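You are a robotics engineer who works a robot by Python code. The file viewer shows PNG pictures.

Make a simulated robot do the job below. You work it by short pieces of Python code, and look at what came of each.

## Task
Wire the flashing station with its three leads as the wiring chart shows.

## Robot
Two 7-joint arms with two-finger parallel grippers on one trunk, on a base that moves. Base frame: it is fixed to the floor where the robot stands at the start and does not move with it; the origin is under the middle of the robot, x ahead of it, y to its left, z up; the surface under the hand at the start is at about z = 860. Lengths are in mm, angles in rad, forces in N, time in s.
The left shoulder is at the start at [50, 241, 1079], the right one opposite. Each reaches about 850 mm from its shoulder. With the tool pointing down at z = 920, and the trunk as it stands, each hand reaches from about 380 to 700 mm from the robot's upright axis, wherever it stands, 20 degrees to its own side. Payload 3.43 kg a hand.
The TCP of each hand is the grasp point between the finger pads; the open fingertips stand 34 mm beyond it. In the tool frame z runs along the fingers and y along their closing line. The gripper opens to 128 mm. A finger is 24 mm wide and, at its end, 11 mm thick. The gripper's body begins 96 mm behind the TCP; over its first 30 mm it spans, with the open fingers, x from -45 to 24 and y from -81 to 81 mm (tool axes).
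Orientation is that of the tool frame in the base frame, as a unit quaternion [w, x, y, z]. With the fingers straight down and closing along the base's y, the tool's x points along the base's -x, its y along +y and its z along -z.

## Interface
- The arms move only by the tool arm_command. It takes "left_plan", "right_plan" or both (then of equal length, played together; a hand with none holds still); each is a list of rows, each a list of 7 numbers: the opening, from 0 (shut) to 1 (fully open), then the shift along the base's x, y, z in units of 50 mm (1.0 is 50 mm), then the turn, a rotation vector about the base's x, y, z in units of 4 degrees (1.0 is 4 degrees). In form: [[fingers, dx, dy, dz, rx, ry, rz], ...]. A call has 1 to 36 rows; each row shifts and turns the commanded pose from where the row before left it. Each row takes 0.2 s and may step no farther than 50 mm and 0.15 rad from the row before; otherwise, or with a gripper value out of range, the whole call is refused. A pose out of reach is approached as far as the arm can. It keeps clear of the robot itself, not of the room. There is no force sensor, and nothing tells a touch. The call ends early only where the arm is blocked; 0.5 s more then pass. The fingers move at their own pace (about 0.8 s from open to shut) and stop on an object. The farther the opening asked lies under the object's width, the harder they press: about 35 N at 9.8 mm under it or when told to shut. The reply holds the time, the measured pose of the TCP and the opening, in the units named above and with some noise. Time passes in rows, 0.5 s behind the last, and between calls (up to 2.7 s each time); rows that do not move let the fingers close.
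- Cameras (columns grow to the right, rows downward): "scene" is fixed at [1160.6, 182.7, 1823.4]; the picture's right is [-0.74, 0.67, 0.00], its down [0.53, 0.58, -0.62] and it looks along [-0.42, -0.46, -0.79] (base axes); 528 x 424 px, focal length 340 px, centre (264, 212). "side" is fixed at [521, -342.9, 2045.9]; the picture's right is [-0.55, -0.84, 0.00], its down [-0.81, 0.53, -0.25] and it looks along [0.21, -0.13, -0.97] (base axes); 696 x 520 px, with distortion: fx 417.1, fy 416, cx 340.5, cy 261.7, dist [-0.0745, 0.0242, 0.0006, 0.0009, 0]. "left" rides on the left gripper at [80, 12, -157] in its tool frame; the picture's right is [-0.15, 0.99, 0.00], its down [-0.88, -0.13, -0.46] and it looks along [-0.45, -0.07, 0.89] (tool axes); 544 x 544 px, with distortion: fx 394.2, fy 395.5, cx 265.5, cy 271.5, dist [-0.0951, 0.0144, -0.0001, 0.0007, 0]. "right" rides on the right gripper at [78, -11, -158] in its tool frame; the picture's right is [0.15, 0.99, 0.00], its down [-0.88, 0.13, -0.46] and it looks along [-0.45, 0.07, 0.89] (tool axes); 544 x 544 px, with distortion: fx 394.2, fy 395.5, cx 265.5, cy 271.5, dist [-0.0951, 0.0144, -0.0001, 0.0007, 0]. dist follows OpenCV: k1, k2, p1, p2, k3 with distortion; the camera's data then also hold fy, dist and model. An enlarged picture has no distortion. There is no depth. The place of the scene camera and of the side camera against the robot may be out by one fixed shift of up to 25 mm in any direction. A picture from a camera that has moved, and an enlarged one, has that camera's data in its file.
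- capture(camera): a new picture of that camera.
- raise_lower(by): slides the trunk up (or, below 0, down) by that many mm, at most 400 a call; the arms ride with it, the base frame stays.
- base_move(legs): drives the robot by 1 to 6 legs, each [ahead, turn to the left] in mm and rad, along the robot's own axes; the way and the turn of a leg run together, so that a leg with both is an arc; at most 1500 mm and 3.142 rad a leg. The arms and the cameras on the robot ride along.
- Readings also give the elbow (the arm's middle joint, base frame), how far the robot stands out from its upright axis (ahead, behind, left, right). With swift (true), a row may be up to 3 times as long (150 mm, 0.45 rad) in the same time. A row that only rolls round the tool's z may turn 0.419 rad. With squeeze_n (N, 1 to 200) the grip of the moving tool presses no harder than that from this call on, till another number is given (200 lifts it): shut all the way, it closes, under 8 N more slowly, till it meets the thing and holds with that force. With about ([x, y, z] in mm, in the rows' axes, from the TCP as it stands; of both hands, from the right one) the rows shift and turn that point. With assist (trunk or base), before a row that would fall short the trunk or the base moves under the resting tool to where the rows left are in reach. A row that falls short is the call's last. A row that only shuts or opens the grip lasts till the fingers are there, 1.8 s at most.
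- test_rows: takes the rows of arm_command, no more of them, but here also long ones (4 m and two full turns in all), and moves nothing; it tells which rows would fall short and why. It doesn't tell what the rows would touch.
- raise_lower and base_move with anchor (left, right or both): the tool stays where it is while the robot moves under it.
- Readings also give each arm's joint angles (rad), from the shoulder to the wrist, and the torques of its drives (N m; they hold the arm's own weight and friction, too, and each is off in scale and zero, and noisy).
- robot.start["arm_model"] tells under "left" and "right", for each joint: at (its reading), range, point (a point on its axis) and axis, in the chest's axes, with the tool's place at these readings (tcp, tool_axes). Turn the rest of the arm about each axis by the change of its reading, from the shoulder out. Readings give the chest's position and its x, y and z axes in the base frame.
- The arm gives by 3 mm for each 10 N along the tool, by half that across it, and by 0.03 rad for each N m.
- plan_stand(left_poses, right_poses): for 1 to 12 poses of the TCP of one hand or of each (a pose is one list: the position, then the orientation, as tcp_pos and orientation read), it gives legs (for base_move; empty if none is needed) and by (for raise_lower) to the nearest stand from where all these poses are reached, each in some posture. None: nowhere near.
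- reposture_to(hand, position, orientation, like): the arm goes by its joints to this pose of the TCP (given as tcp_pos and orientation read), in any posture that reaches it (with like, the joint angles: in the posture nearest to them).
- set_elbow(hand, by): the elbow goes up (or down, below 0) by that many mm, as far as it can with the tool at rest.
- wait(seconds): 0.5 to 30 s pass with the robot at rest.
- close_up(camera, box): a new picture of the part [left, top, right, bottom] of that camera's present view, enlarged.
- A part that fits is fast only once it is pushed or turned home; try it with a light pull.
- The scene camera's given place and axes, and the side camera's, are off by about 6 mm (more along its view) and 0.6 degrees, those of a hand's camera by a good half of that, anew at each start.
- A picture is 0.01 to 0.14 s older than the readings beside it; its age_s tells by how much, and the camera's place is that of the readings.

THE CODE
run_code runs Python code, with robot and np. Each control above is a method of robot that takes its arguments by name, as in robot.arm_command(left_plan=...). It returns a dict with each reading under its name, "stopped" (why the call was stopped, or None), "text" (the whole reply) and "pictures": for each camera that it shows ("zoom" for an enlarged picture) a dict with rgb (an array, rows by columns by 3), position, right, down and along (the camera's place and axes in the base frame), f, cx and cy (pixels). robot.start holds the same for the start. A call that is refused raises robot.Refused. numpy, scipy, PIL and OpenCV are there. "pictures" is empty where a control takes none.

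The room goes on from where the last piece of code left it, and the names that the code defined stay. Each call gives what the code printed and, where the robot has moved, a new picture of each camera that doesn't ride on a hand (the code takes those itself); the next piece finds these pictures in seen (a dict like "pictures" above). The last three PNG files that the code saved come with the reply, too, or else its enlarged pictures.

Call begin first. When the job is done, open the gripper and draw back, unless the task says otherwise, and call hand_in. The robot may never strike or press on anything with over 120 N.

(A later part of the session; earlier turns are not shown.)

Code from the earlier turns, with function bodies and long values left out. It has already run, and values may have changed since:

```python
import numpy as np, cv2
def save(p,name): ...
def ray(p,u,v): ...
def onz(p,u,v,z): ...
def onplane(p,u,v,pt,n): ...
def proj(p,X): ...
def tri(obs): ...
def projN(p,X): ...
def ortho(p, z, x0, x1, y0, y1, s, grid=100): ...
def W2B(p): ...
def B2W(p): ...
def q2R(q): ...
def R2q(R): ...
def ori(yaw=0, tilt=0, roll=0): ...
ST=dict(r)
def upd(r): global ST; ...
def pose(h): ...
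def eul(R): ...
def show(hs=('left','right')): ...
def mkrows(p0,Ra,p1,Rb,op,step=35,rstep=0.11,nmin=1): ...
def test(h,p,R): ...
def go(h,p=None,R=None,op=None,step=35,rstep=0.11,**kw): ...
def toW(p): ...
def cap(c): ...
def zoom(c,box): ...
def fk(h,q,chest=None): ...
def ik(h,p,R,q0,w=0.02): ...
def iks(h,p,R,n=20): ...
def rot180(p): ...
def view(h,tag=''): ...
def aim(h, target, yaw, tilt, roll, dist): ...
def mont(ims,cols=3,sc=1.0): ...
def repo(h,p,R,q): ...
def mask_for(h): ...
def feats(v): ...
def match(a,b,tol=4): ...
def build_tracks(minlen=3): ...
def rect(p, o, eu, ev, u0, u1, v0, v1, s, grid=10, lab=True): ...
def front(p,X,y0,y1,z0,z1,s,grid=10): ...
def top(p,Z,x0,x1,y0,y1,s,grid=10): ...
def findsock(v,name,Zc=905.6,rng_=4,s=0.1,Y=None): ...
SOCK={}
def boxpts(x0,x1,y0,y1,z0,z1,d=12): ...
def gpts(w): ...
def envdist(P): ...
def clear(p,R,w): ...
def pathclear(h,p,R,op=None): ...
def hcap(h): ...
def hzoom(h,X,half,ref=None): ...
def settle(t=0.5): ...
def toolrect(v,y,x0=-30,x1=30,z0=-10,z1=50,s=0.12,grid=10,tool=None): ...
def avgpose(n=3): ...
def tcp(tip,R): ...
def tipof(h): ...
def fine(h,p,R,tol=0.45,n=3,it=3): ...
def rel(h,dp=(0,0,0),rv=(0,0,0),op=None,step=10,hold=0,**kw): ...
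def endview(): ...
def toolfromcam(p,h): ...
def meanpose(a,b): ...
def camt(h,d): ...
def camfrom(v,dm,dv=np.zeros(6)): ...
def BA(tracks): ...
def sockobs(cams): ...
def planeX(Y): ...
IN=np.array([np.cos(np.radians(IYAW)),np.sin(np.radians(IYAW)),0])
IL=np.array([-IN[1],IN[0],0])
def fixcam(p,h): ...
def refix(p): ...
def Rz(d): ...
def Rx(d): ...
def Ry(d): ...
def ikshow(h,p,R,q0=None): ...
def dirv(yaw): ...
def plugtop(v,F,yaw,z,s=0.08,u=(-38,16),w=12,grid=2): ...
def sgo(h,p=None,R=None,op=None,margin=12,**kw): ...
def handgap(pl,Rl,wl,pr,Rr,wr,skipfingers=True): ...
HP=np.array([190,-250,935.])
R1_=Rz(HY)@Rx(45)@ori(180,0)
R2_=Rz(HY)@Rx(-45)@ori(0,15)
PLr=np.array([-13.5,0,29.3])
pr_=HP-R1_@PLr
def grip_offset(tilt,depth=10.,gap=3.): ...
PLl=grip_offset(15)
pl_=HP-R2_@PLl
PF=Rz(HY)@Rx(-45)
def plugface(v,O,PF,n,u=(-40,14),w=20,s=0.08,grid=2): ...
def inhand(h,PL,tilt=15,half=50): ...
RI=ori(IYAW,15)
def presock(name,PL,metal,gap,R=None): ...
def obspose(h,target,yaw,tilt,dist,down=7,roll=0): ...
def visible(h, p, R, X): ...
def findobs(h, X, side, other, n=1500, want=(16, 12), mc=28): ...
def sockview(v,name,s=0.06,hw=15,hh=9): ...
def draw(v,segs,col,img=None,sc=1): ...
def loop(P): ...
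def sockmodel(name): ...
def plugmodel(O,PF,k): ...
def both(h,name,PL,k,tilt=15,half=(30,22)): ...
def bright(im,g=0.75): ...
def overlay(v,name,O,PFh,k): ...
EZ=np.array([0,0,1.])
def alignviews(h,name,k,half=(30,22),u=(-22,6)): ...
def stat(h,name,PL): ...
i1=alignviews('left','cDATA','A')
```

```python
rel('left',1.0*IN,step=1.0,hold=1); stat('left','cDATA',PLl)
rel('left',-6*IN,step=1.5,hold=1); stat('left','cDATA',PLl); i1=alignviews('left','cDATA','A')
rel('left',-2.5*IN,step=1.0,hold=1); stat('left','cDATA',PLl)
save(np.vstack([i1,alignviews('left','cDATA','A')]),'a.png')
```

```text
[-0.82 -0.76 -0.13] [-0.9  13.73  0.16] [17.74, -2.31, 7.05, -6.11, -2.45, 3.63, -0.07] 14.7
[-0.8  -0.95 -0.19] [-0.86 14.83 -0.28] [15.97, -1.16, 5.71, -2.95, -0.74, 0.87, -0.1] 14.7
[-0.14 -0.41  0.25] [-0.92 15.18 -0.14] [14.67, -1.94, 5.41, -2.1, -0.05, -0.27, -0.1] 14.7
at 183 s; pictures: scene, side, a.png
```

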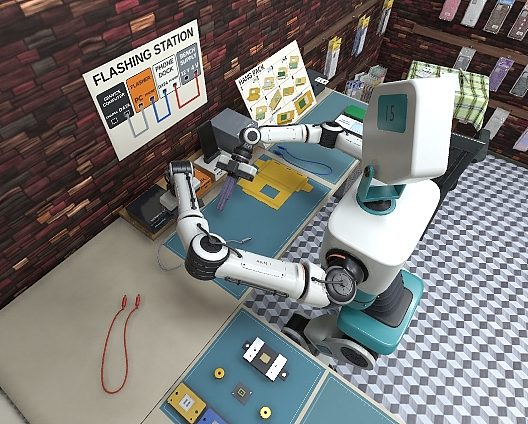

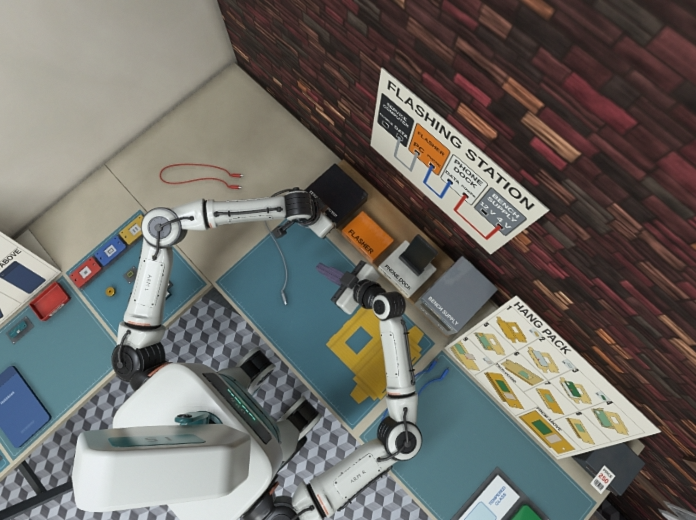

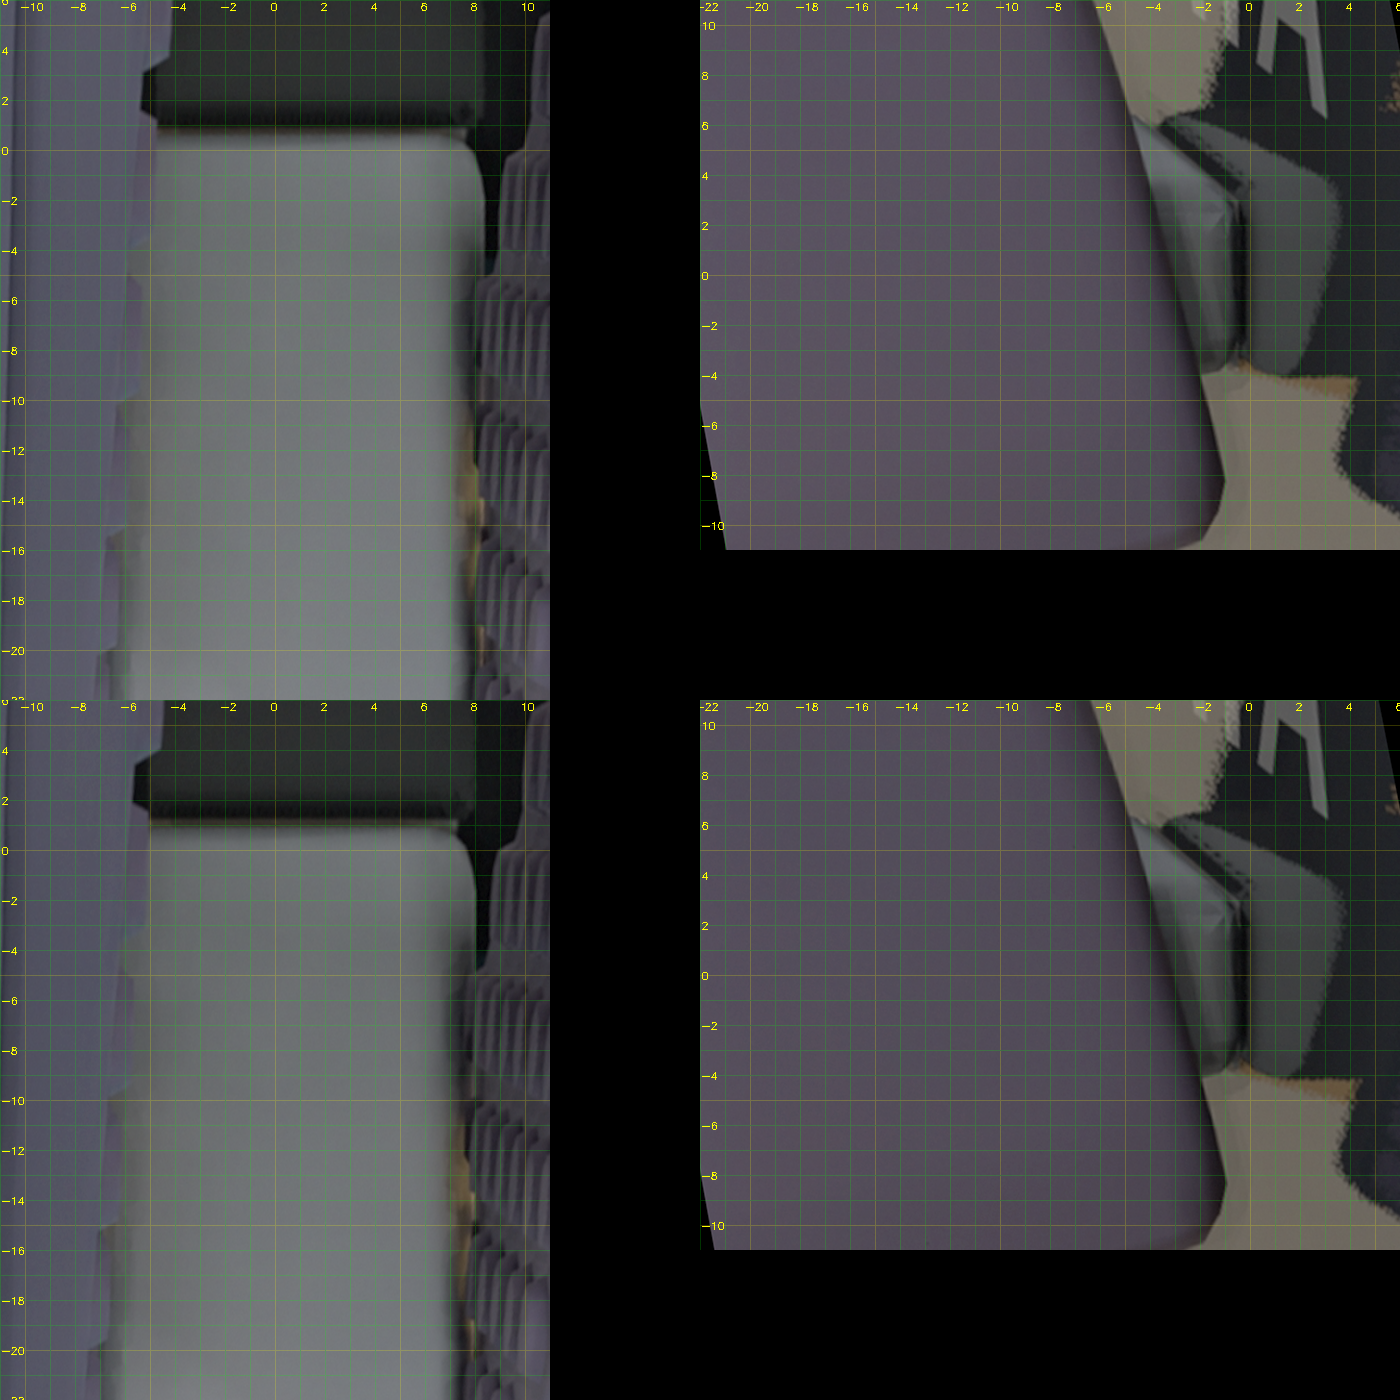

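```python
rel('left',2.0*IN,step=1.0,hold=1); rel('left',op=0.2,hold=2); stat('left','cDATA',PLl)
rel('left',-3*IN,step=3); rel('left',-45*RI[:,2],step=9)
zb=hzoom('right',SOCK['cDATA']-15*IN,40)
sgo('left',[230,-60,1030],ori(-30,20),op=1.0)
R=ori(70,0); sgo('right',[200,-300,1000],ori(85,20),op=1.0); sgo('right',tcp([130,-240,925],R),R); settle(); show()
v=hcap('right'); z=hzoom('right',[120,-200,872],85,v)
save(mont([bright(rot180(zb)),rot180(v)],2),'a.png'); save(top(z,876,60,190,-255,-145,0.15,10),'b.png')
```

```text
[-0.38 -0.59 -0.16] [-0.85 14.92 -0.21] [14.7, -1.44, 5.38, -2.02, -0.37, 0.38, -0.04] 25.8
left p [ 229.3  -58.9 1028.2] yaw,tilt,roll [-29.97  20.28   0.11] w 127.9 q [ 2.21  1.01 -1.88  1.68  1.88 -1.42  0.13] elb [ -87.2   146.51 1181.2 ]
right p [ 128.59 -240.86  957.1 ] yaw,tilt,roll [70.18  0.45  0.15] w 127.9 q [ 1.92 -0.12 -1.62  1.27  1.93 -1.58  0.15] elb [  51.36 -530.59 1181.6 ]
at 193 s; pictures: scene, side, a.png, b.png
```

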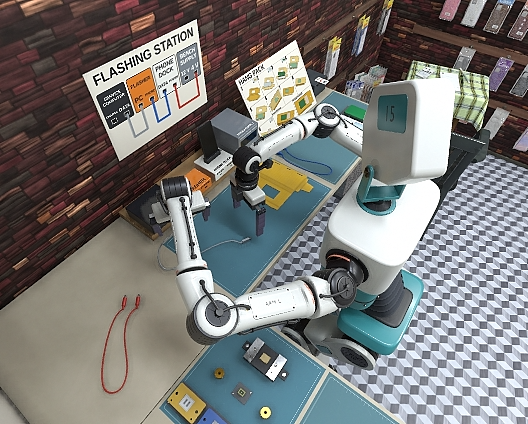

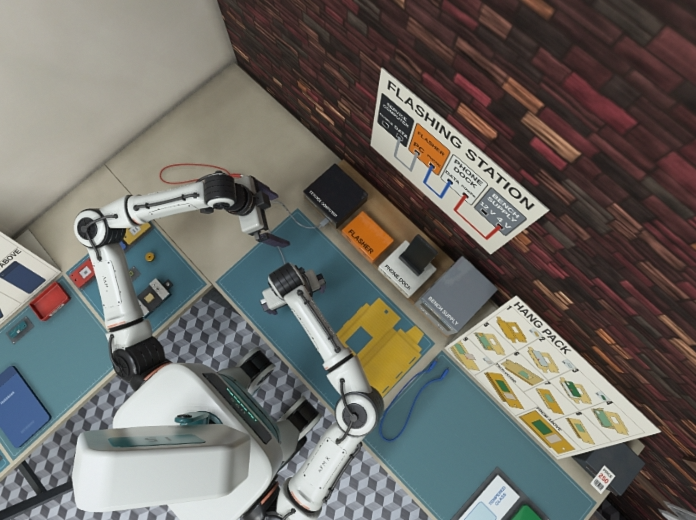

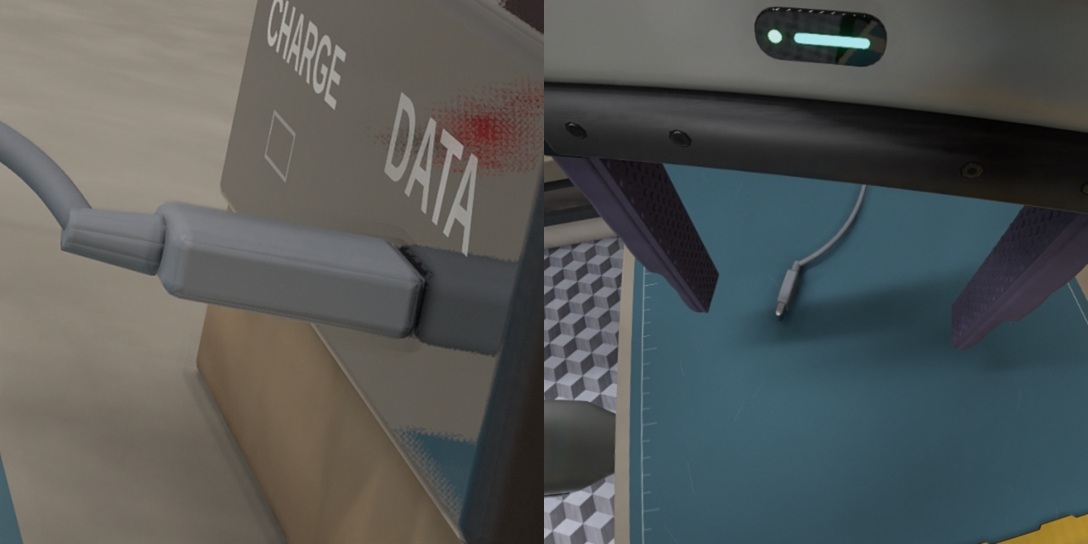

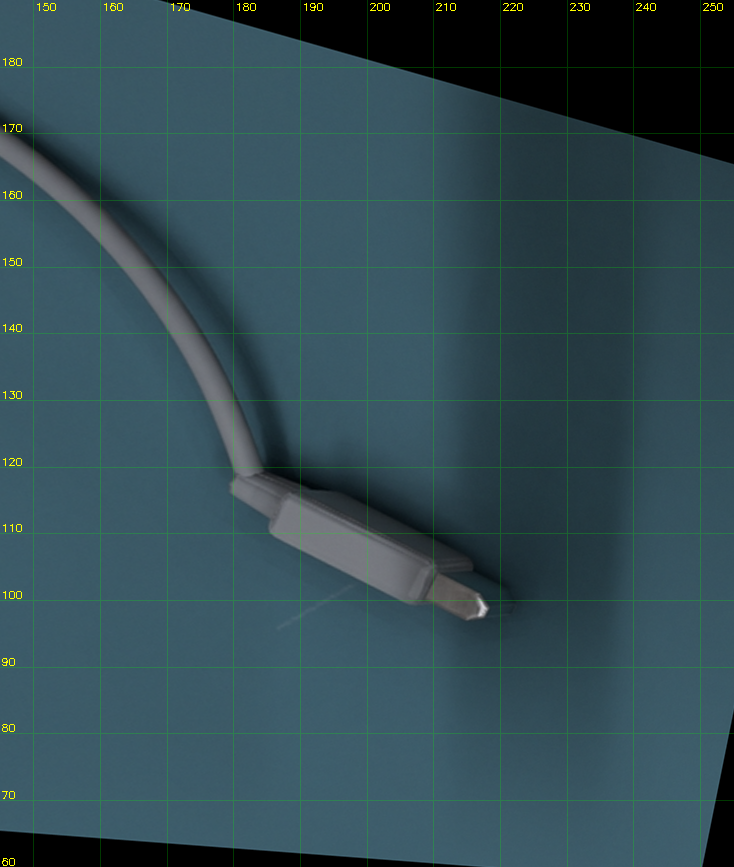

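```python
F=np.array([102.3,-208.8,0]); yaw=-116.3; ax,nl=dirv(yaw); R=ori(yaw+180,0)
sgo('right',tcp(F+13.5*ax+[0,0,884],R),R,op=0.28); settle(); show(['right'])
z=hzoom('right',F+[0,0,872]-8*ax,45)
def tiprel(z,F,yaw):
    ax,nl=dirv(yaw); t,R=z['tool']; tp=t+34*R[:,2]; print('fingertip along/left/z',round((tp-F)@ax,2),round((tp-F)@nl,2),round(tp[2],2))
tiprel(z,F,yaw)
save(mont([plugtop(z,F,yaw,876),plugtop(z,F,yaw,874)],1),'a.png')
```

```text
right p [  96.77 -218.59  919.1 ] yaw,tilt,roll [63.73 -0.13  0.1 ] w 35.8 q [ 1.88 -0.17 -1.66  1.34  1.9  -1.51  0.37] elb [  49.7  -517.99 1168.  ]
fingertip along/left/z 11.92 -0.42 884.51
at 194 s; pictures: scene, side, a.png
```

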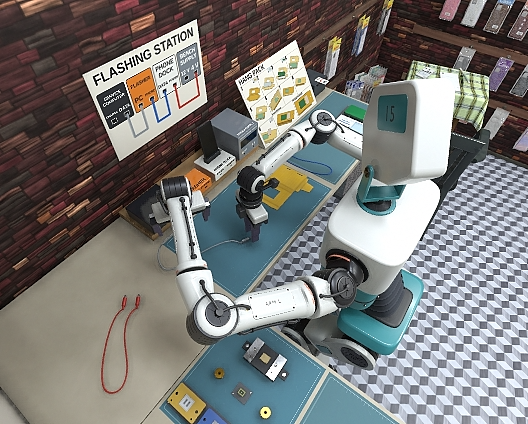

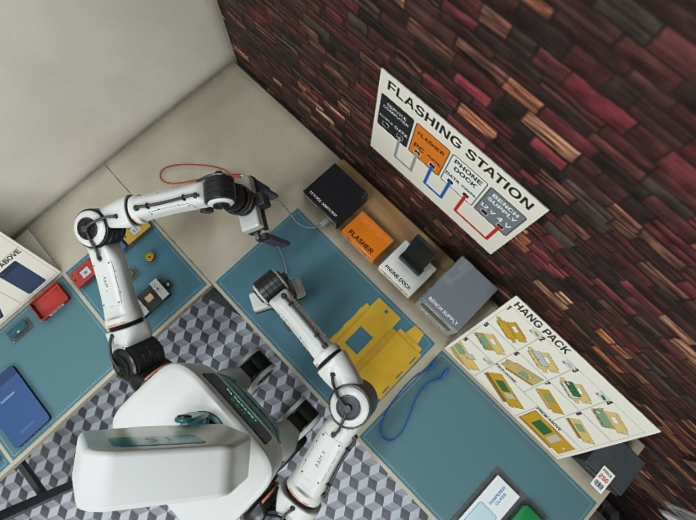

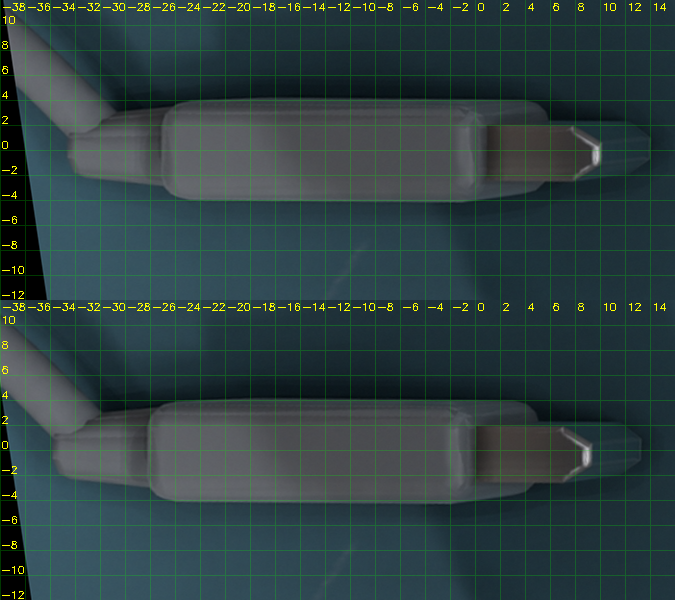

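```python
rel('right',1.6*ax+0.2*nl+[0,0,-21.3],step=6,op=0.2,hold=1)
z=hzoom('right',F+[0,0,872]-8*ax,45); tiprel(z,F,yaw); i1=plugtop(z,F,yaw,874)
rel('right',op=0.06,hold=2); rel('right',op=0.0,hold=3); print(ST['right_gripper_width'])
assert 2.5<ST['right_gripper_width']<4.6
rel('right',[0,0,45],step=8)
sgo('right',pr_,R1_,step=15,rstep=0.07)
sgo('left',pl_-110*R2_[:,2],R2_,op=0.3)
sgo('left',pl_-35*R2_[:,2],R2_,step=15); settle(); show()
z=hzoom('left',HP-10*PF[:,0],55); t,R=z['tool']; O=t+35*R[:,2]+R@PLl
print('by right',PF.T@(pose('right')[0]+pose('right')[1]@PLr-O))
save(mont([plugface(z,O,PF,4),rot180(hcap('left')),i1],3),'a.png')
```

```text
fingertip along/left/z 13.38 0.26 864.72
3.2
left p [ 181.34 -200.59  975.7 ] yaw,tilt,roll [-30.52  15.31 -44.78] w 39.0 q [ 1.85  0.95 -1.78  1.6   2.49 -1.24  0.09] elb [ -44.2   131.81 1132.3 ]
right p [ 193.83 -273.38  954.8 ] yaw,tilt,roll [149.78  -0.15 -44.84] w 3.2 q [ 1.78  0.46 -1.67  1.9   1.38 -0.8  -1.03] elb [  43.25 -711.35 1138.8 ]
by right [1.98 4.12 0.85]
at 209 s; pictures: scene, side
```

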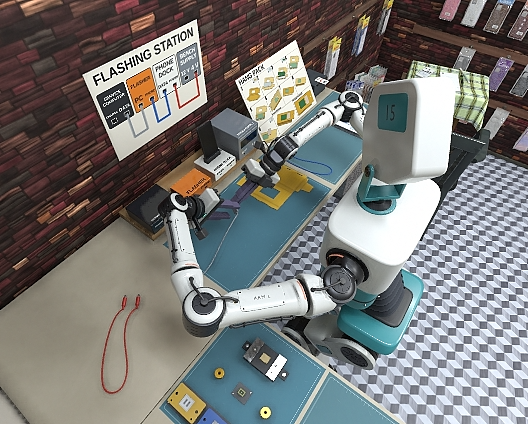

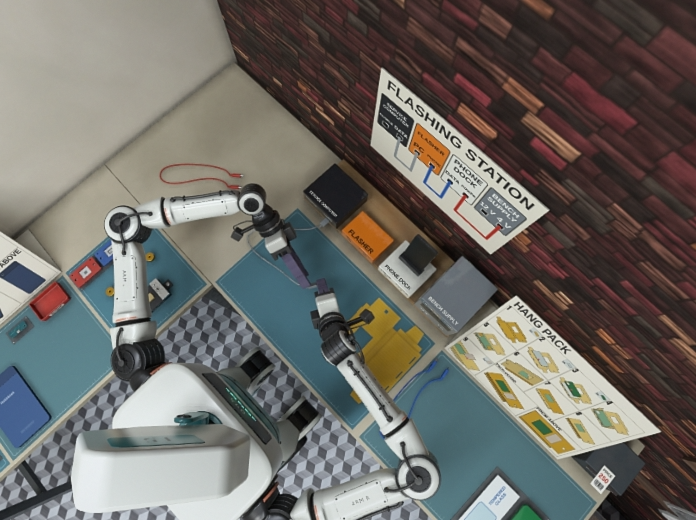

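View /workdir/runs/start0/a.png

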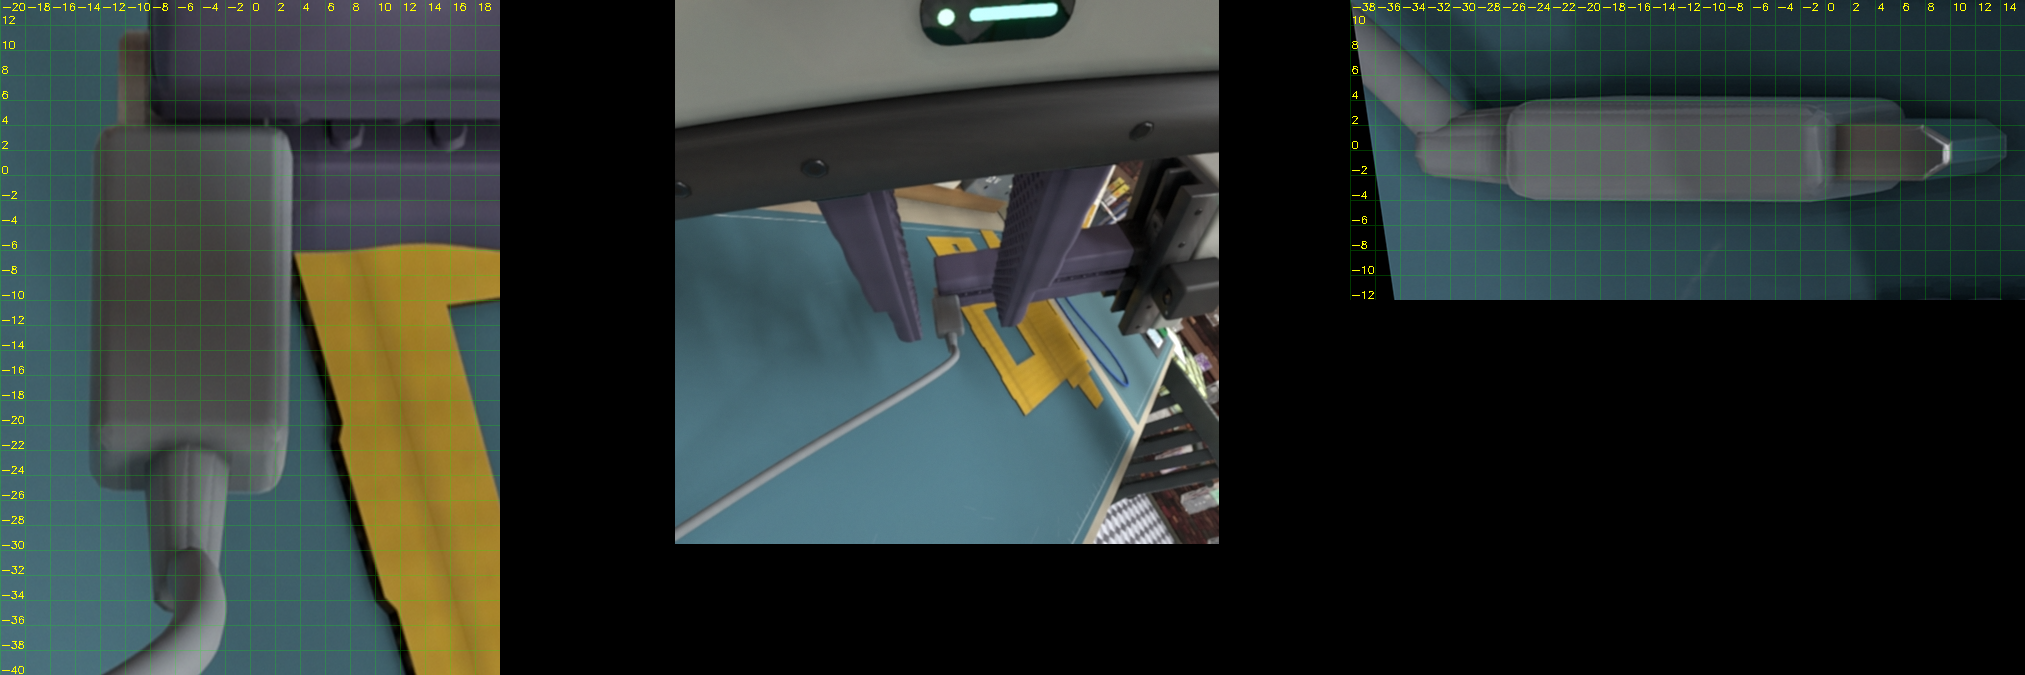

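```python
rel('left',PF@np.array([3.2,4.5,1.0]),step=7)
rel('left',35*R2_[:,2],step=7,op=0.22,hold=1); show()
z,O,PFh=inhand('left',PLl); print('by right',PF.T@(pose('right')[0]+pose('right')[1]@PLr-O))
save(mont([plugface(z,O,PFh,4),rot180(z)],2),'a.png')
```

```text
left p [ 180.09 -222.7   948.8 ] yaw,tilt,roll [-30.44  15.11 -44.81] w 27.9 q [ 1.79  0.91 -1.79  1.63  2.46 -1.15  0.1 ] elb [ -31.56  125.29 1122.8 ]
right p [ 193.83 -273.38  954.8 ] yaw,tilt,roll [149.78  -0.15 -44.84] w 3.2 q [ 1.78  0.46 -1.67  1.9   1.38 -0.8  -1.03] elb [  43.25 -711.35 1138.8 ]
by right [-0.31 -1.59 -0.15]
at 211 s; pictures: scene, side, a.png
```

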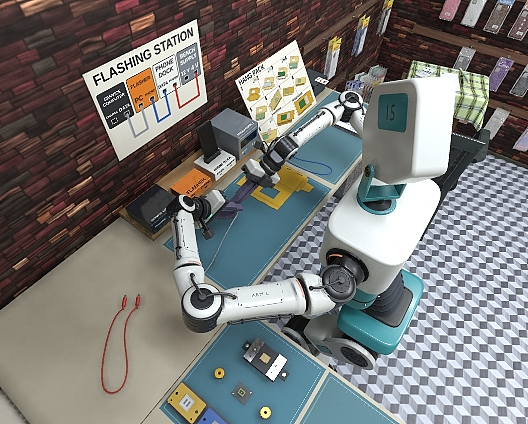

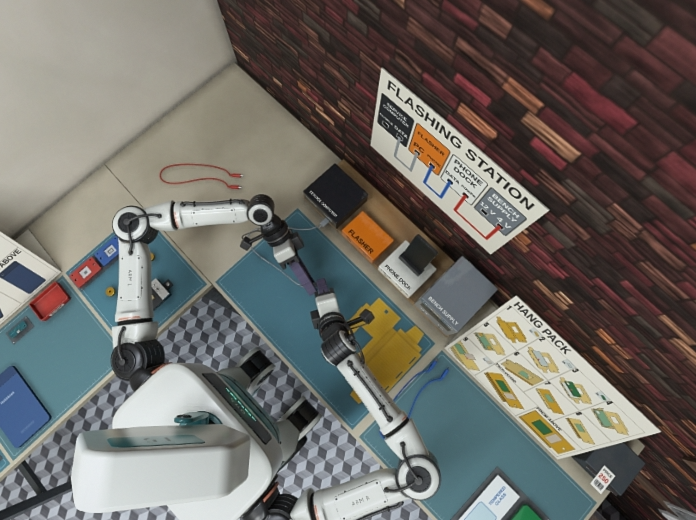

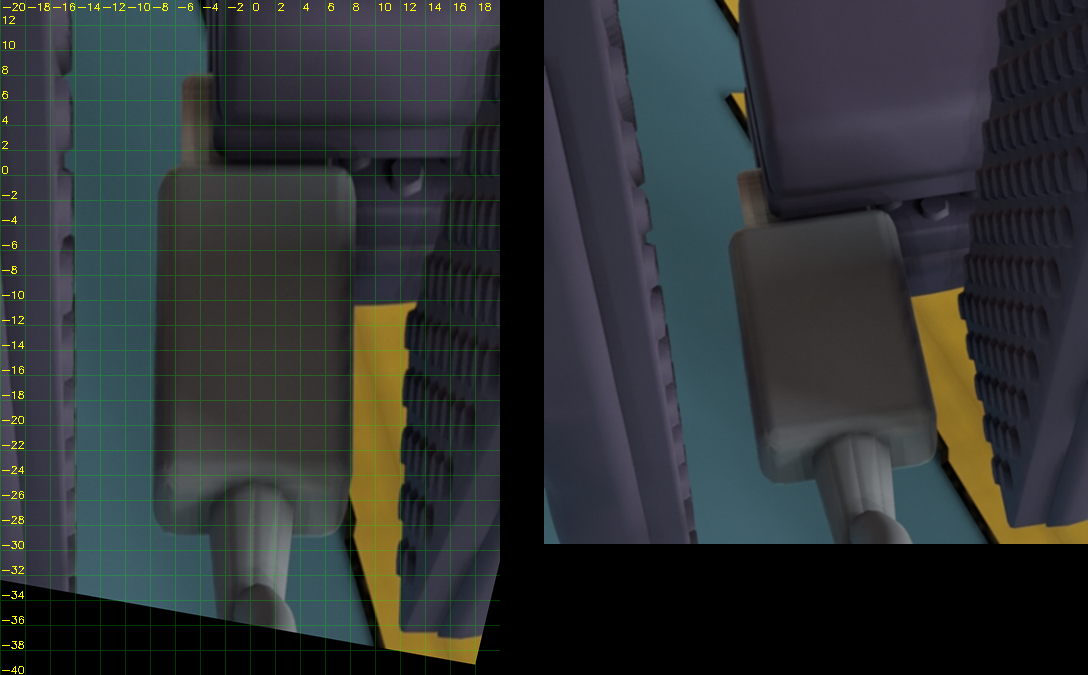

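```python
rel('left',PF@np.array([0,-0.5,0]),op=0.11,hold=2); rel('left',op=0.0,hold=2); print(ST['left_gripper_width'])
assert 13<ST['left_gripper_width']<16.5
rel('right',op=0.2,hold=2); rel('right',-30*R1_[:,2]+10*PF[:,0],step=10)
z,O,PFh=inhand('left',PLl); save(plugface(z,O,PFh,4),'b.png')
PL2=PLl+ori(0,15).T@np.array([0.9,0,0.4])
sgo('right',[190,-450,1010],ori(100,20),op=0.0)
sgo('left',presock('PC',PL2,9,40)+[0,0,15],RI,step=20,rstep=0.08)
po,Ro=findobs('right',SOCK['PC']-5*IN,-1,(presock('PC',PL2,9,-9),RI,30))
sgo('right',po,Ro,step=20)
sgo('left',presock('PC',PL2,9,6),RI,step=8,margin=8); settle(); show(); stat('left','PC',PL2)
save(alignviews('left','PC','A'),'a.png')
```

```text
14.7
obs [ 267.94 -317.08  924.61] yaw,tilt 81 44 az,el,L 20 15 299 (29.9, 'body', 'phone') (54.3, 'finger', 'finger') elbow [  50. -698. 1016.] wrist [ 243. -480. 1093.]
left p [ 314.82 -212.52  929.4 ] yaw,tilt,roll [-0.43 15.1  -0.11] w 14.7 q [ 2.08  0.35 -2.15  1.33  1.94 -1.16  0.83] elb [  31.87  -16.15 1211.5 ]
right p [ 267.24 -316.59  923.8 ] yaw,tilt,roll [81.31 44.3  -0.27] w 0.2 q [ 1.65  0.47 -1.64  1.42  2.07 -0.87 -0.63] elb [  50.15 -709.62 1100.8 ]
[-14.15   1.86   0.32] [-0.43 15.1  -0.11] [14.76, -0.55, 5.03, -2.99, -0.35, 0.3, -0.05] 14.7
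at 226 s; pictures: scene, side, b.png, a.png
```

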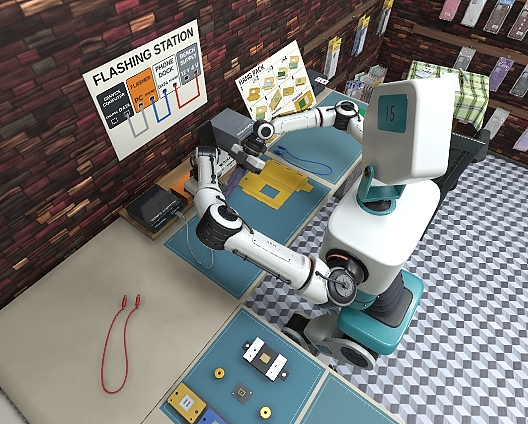

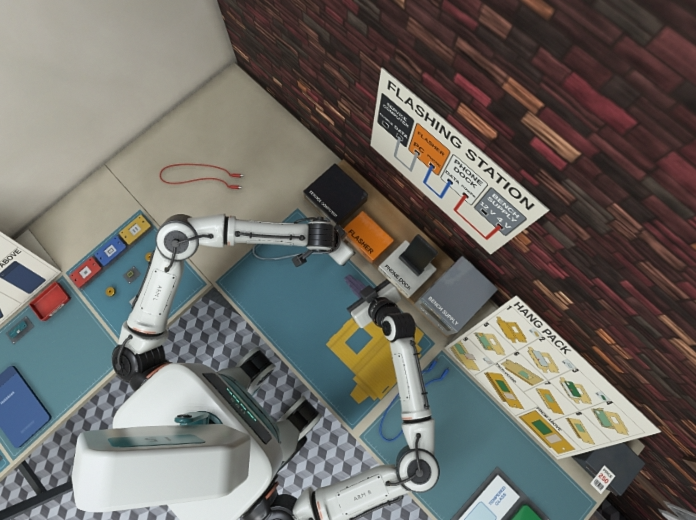

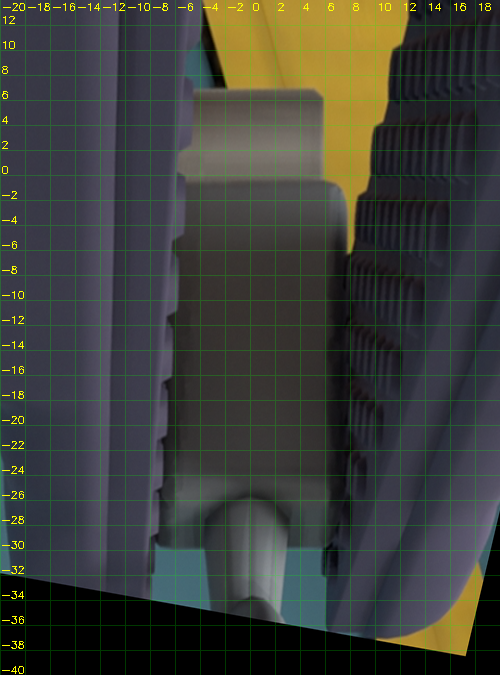

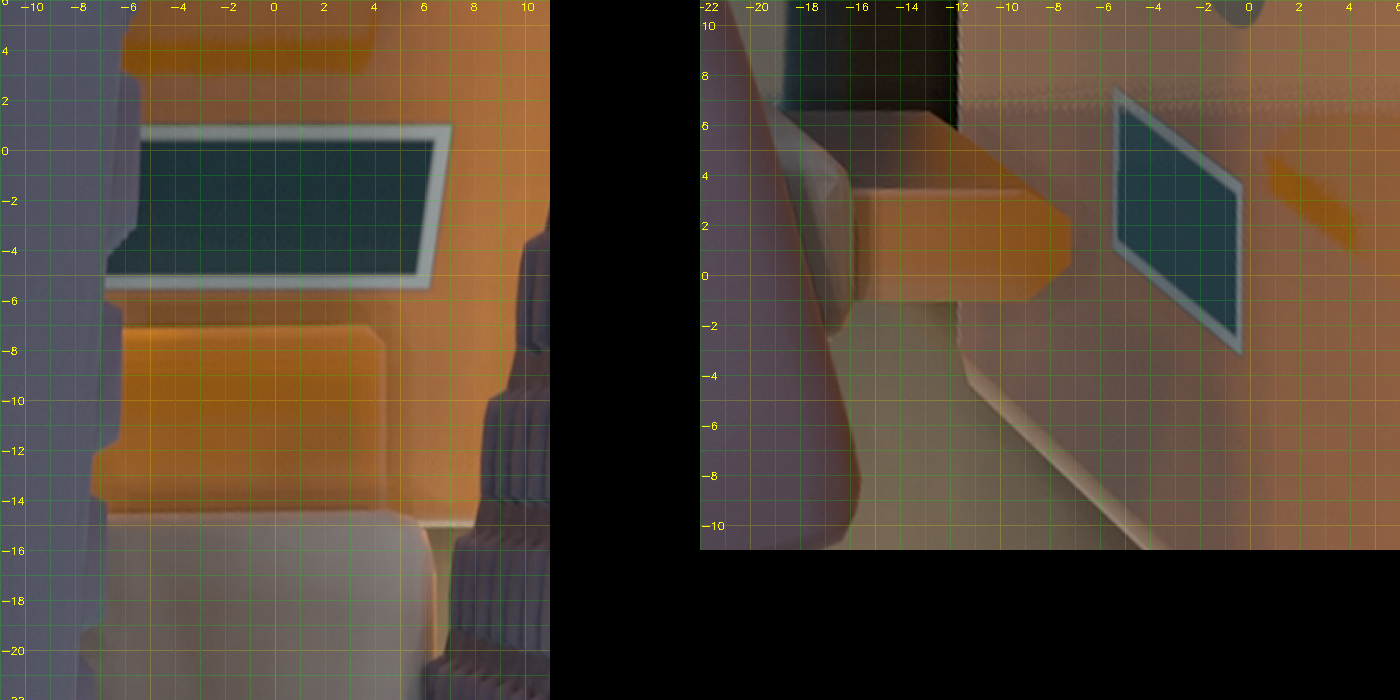

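```python
rel('left',-1.4*IL-0.2*EZ+4.3*IN,step=1.5,hold=2); stat('left','PC',PL2)
save(alignviews('left','PC','A'),'a.png')
```

```text
[-10.33   1.06  -1.08] [-0.43 15.1  -0.11] [15.4, -0.34, 4.89, -3.07, -0.33, 0.34, -0.05] 14.7
at 227 s; pictures: scene, side, a.png
```

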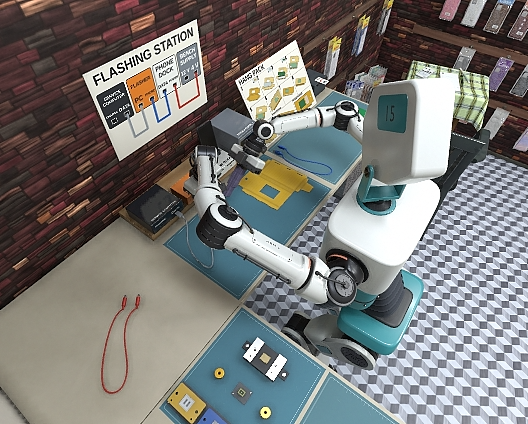

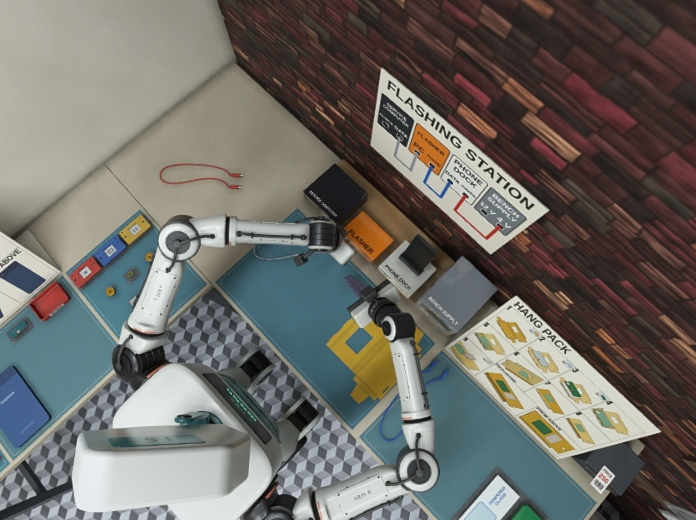

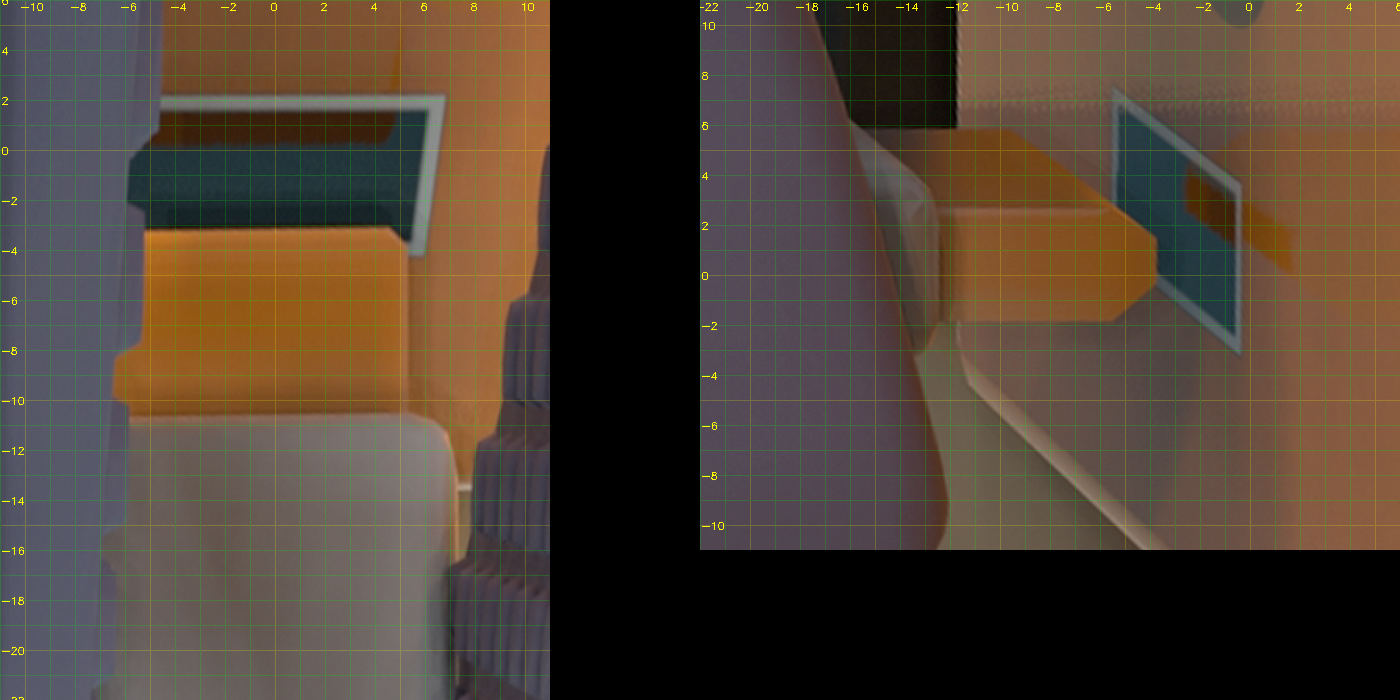

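```python
rel('left',-0.2*IL+0.2*EZ+2*IN,step=1.0)
rel('left',5*IN,step=1.0,hold=1); stat('left','PC',PL2); i1=alignviews('left','PC','A')
rel('left',4*IN,step=1.0,hold=1); stat('left','PC',PL2)
save(np.vstack([i1,alignviews('left','PC','A')]),'a.png')
```

```text
[-5.78  0.3  -0.58] [-0.42 14.62 -0.07] [15.92, -0.76, 4.96, -4.51, -1.12, 1.47, -0.07] 14.7
[-2.73  0.81  0.37] [-0.59 14.28 -0.01] [16.13, -0.16, 4.82, -5.62, -1.69, 2.03, -0.07] 14.7
at 230 s; pictures: scene, side, a.png
```

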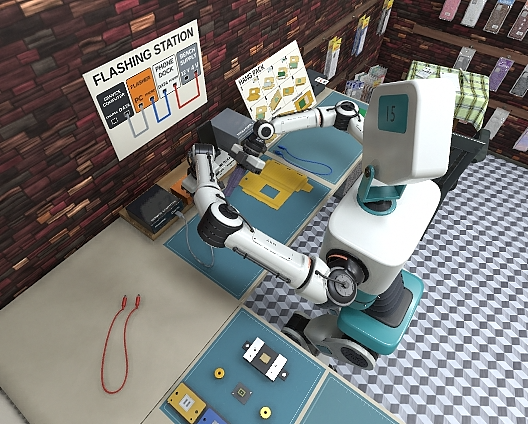

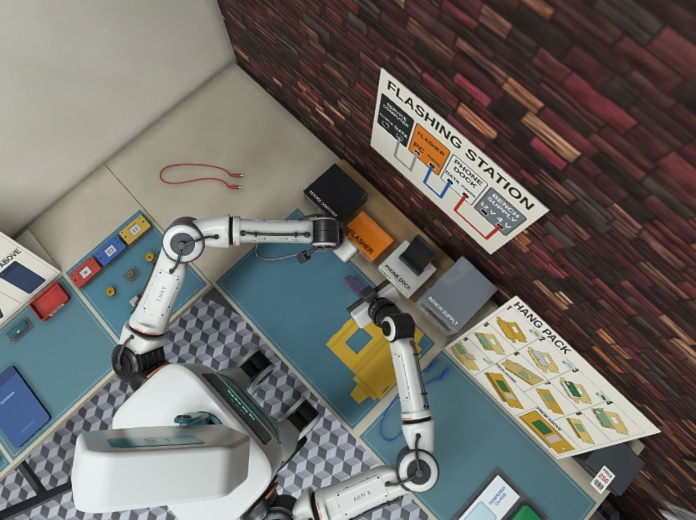

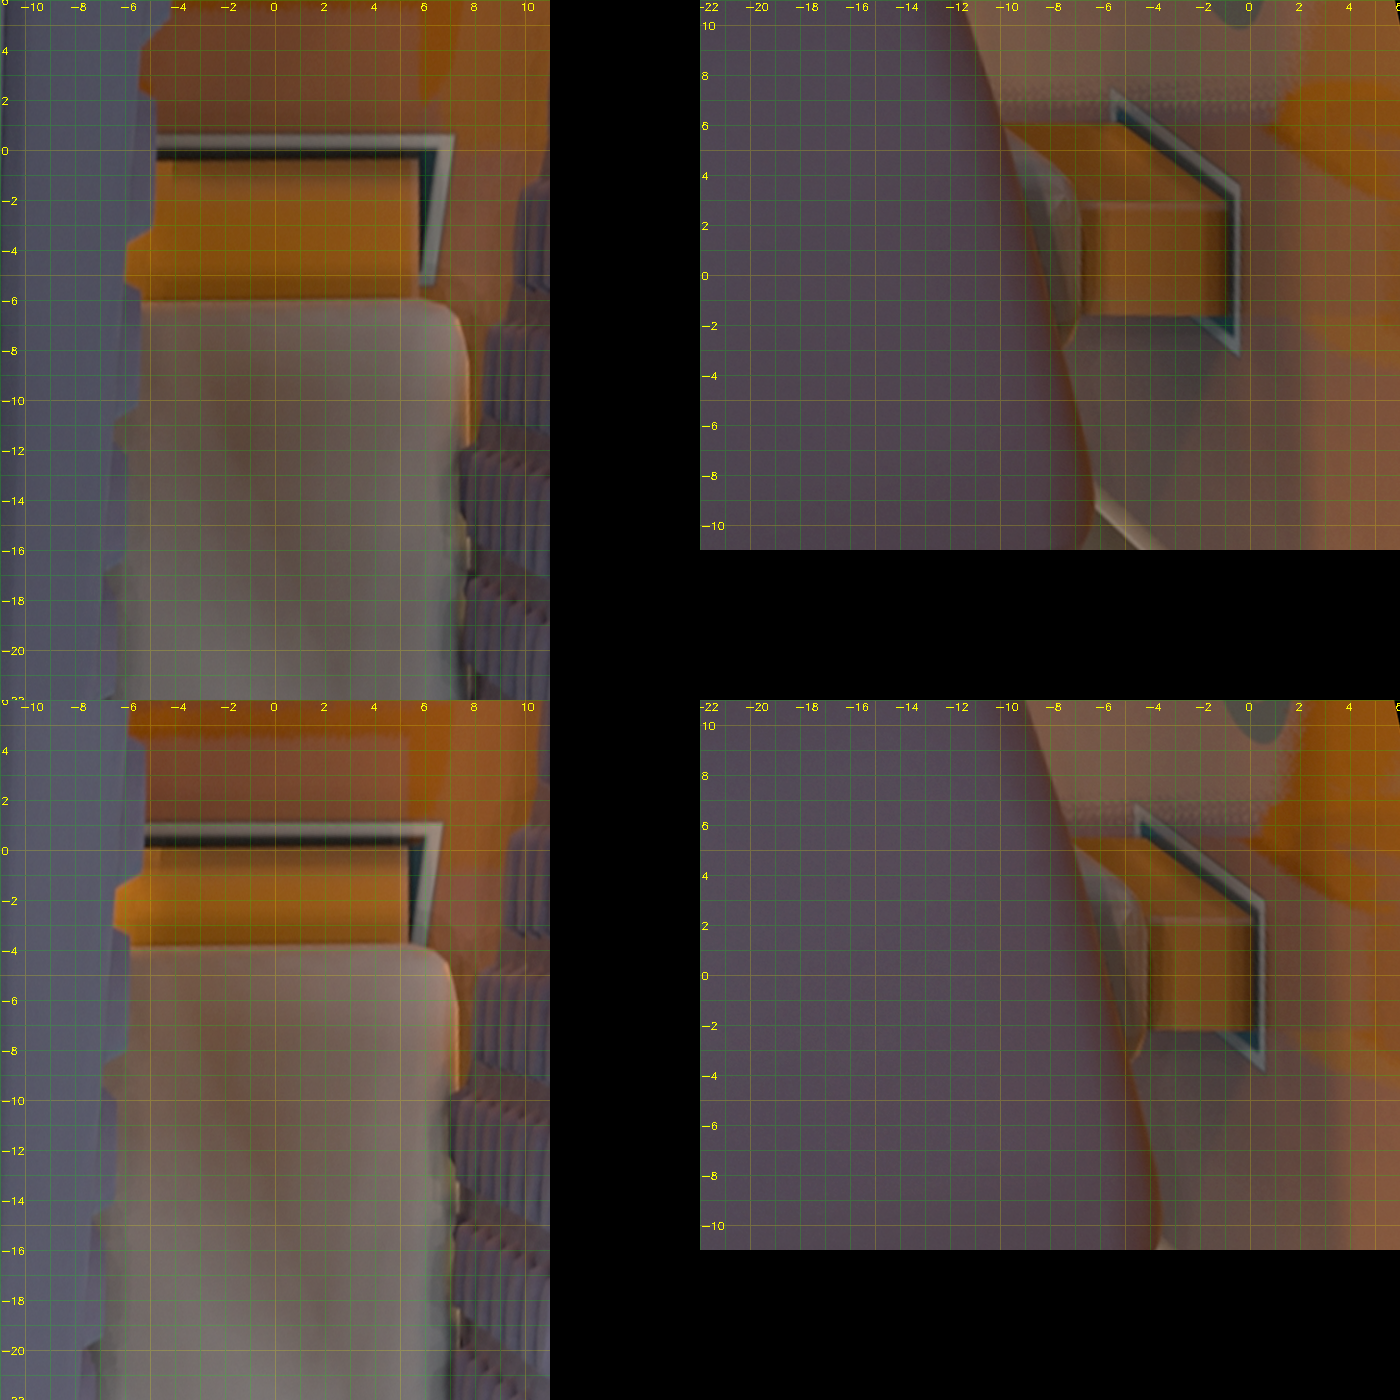

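```python
rel('left',4*IN,step=1.0,hold=1); stat('left','PC',PL2)
rel('left',2.5*IN,step=1.0,hold=1); stat('left','PC',PL2); i1=alignviews('left','PC','A')
rel('left',-5.5*IN,step=1.5,hold=1); stat('left','PC',PL2)
rel('left',-2*IN,step=1.0,hold=1); stat('left','PC',PL2)
save(np.vstack([i1,alignviews('left','PC','A')]),'a.png')
```

```text
[-0.28 -0.14 -0.02] [-0.57 14.29  0.15] [15.83, -0.56, 4.7, -5.69, -1.56, 1.89, -0.1] 14.7
[ 1.86 -1.6  -0.02] [-0.42 14.05  0.07] [16.68, -0.62, 5.09, -6.39, -2.12, 3.05, -0.05] 14.7
[ 1.82 -1.59 -0.05] [-0.5  14.7   0.02] [15.36, -0.09, 4.73, -4.14, -0.77, 0.93, -0.09] 14.7
[ 1.79 -1.55 -0.08] [-0.41 14.87 -0.01] [15.36, -0.28, 4.95, -3.63, -0.39, 0.4, -0.05] 14.7
at 234 s; pictures: scene, side, a.png
```

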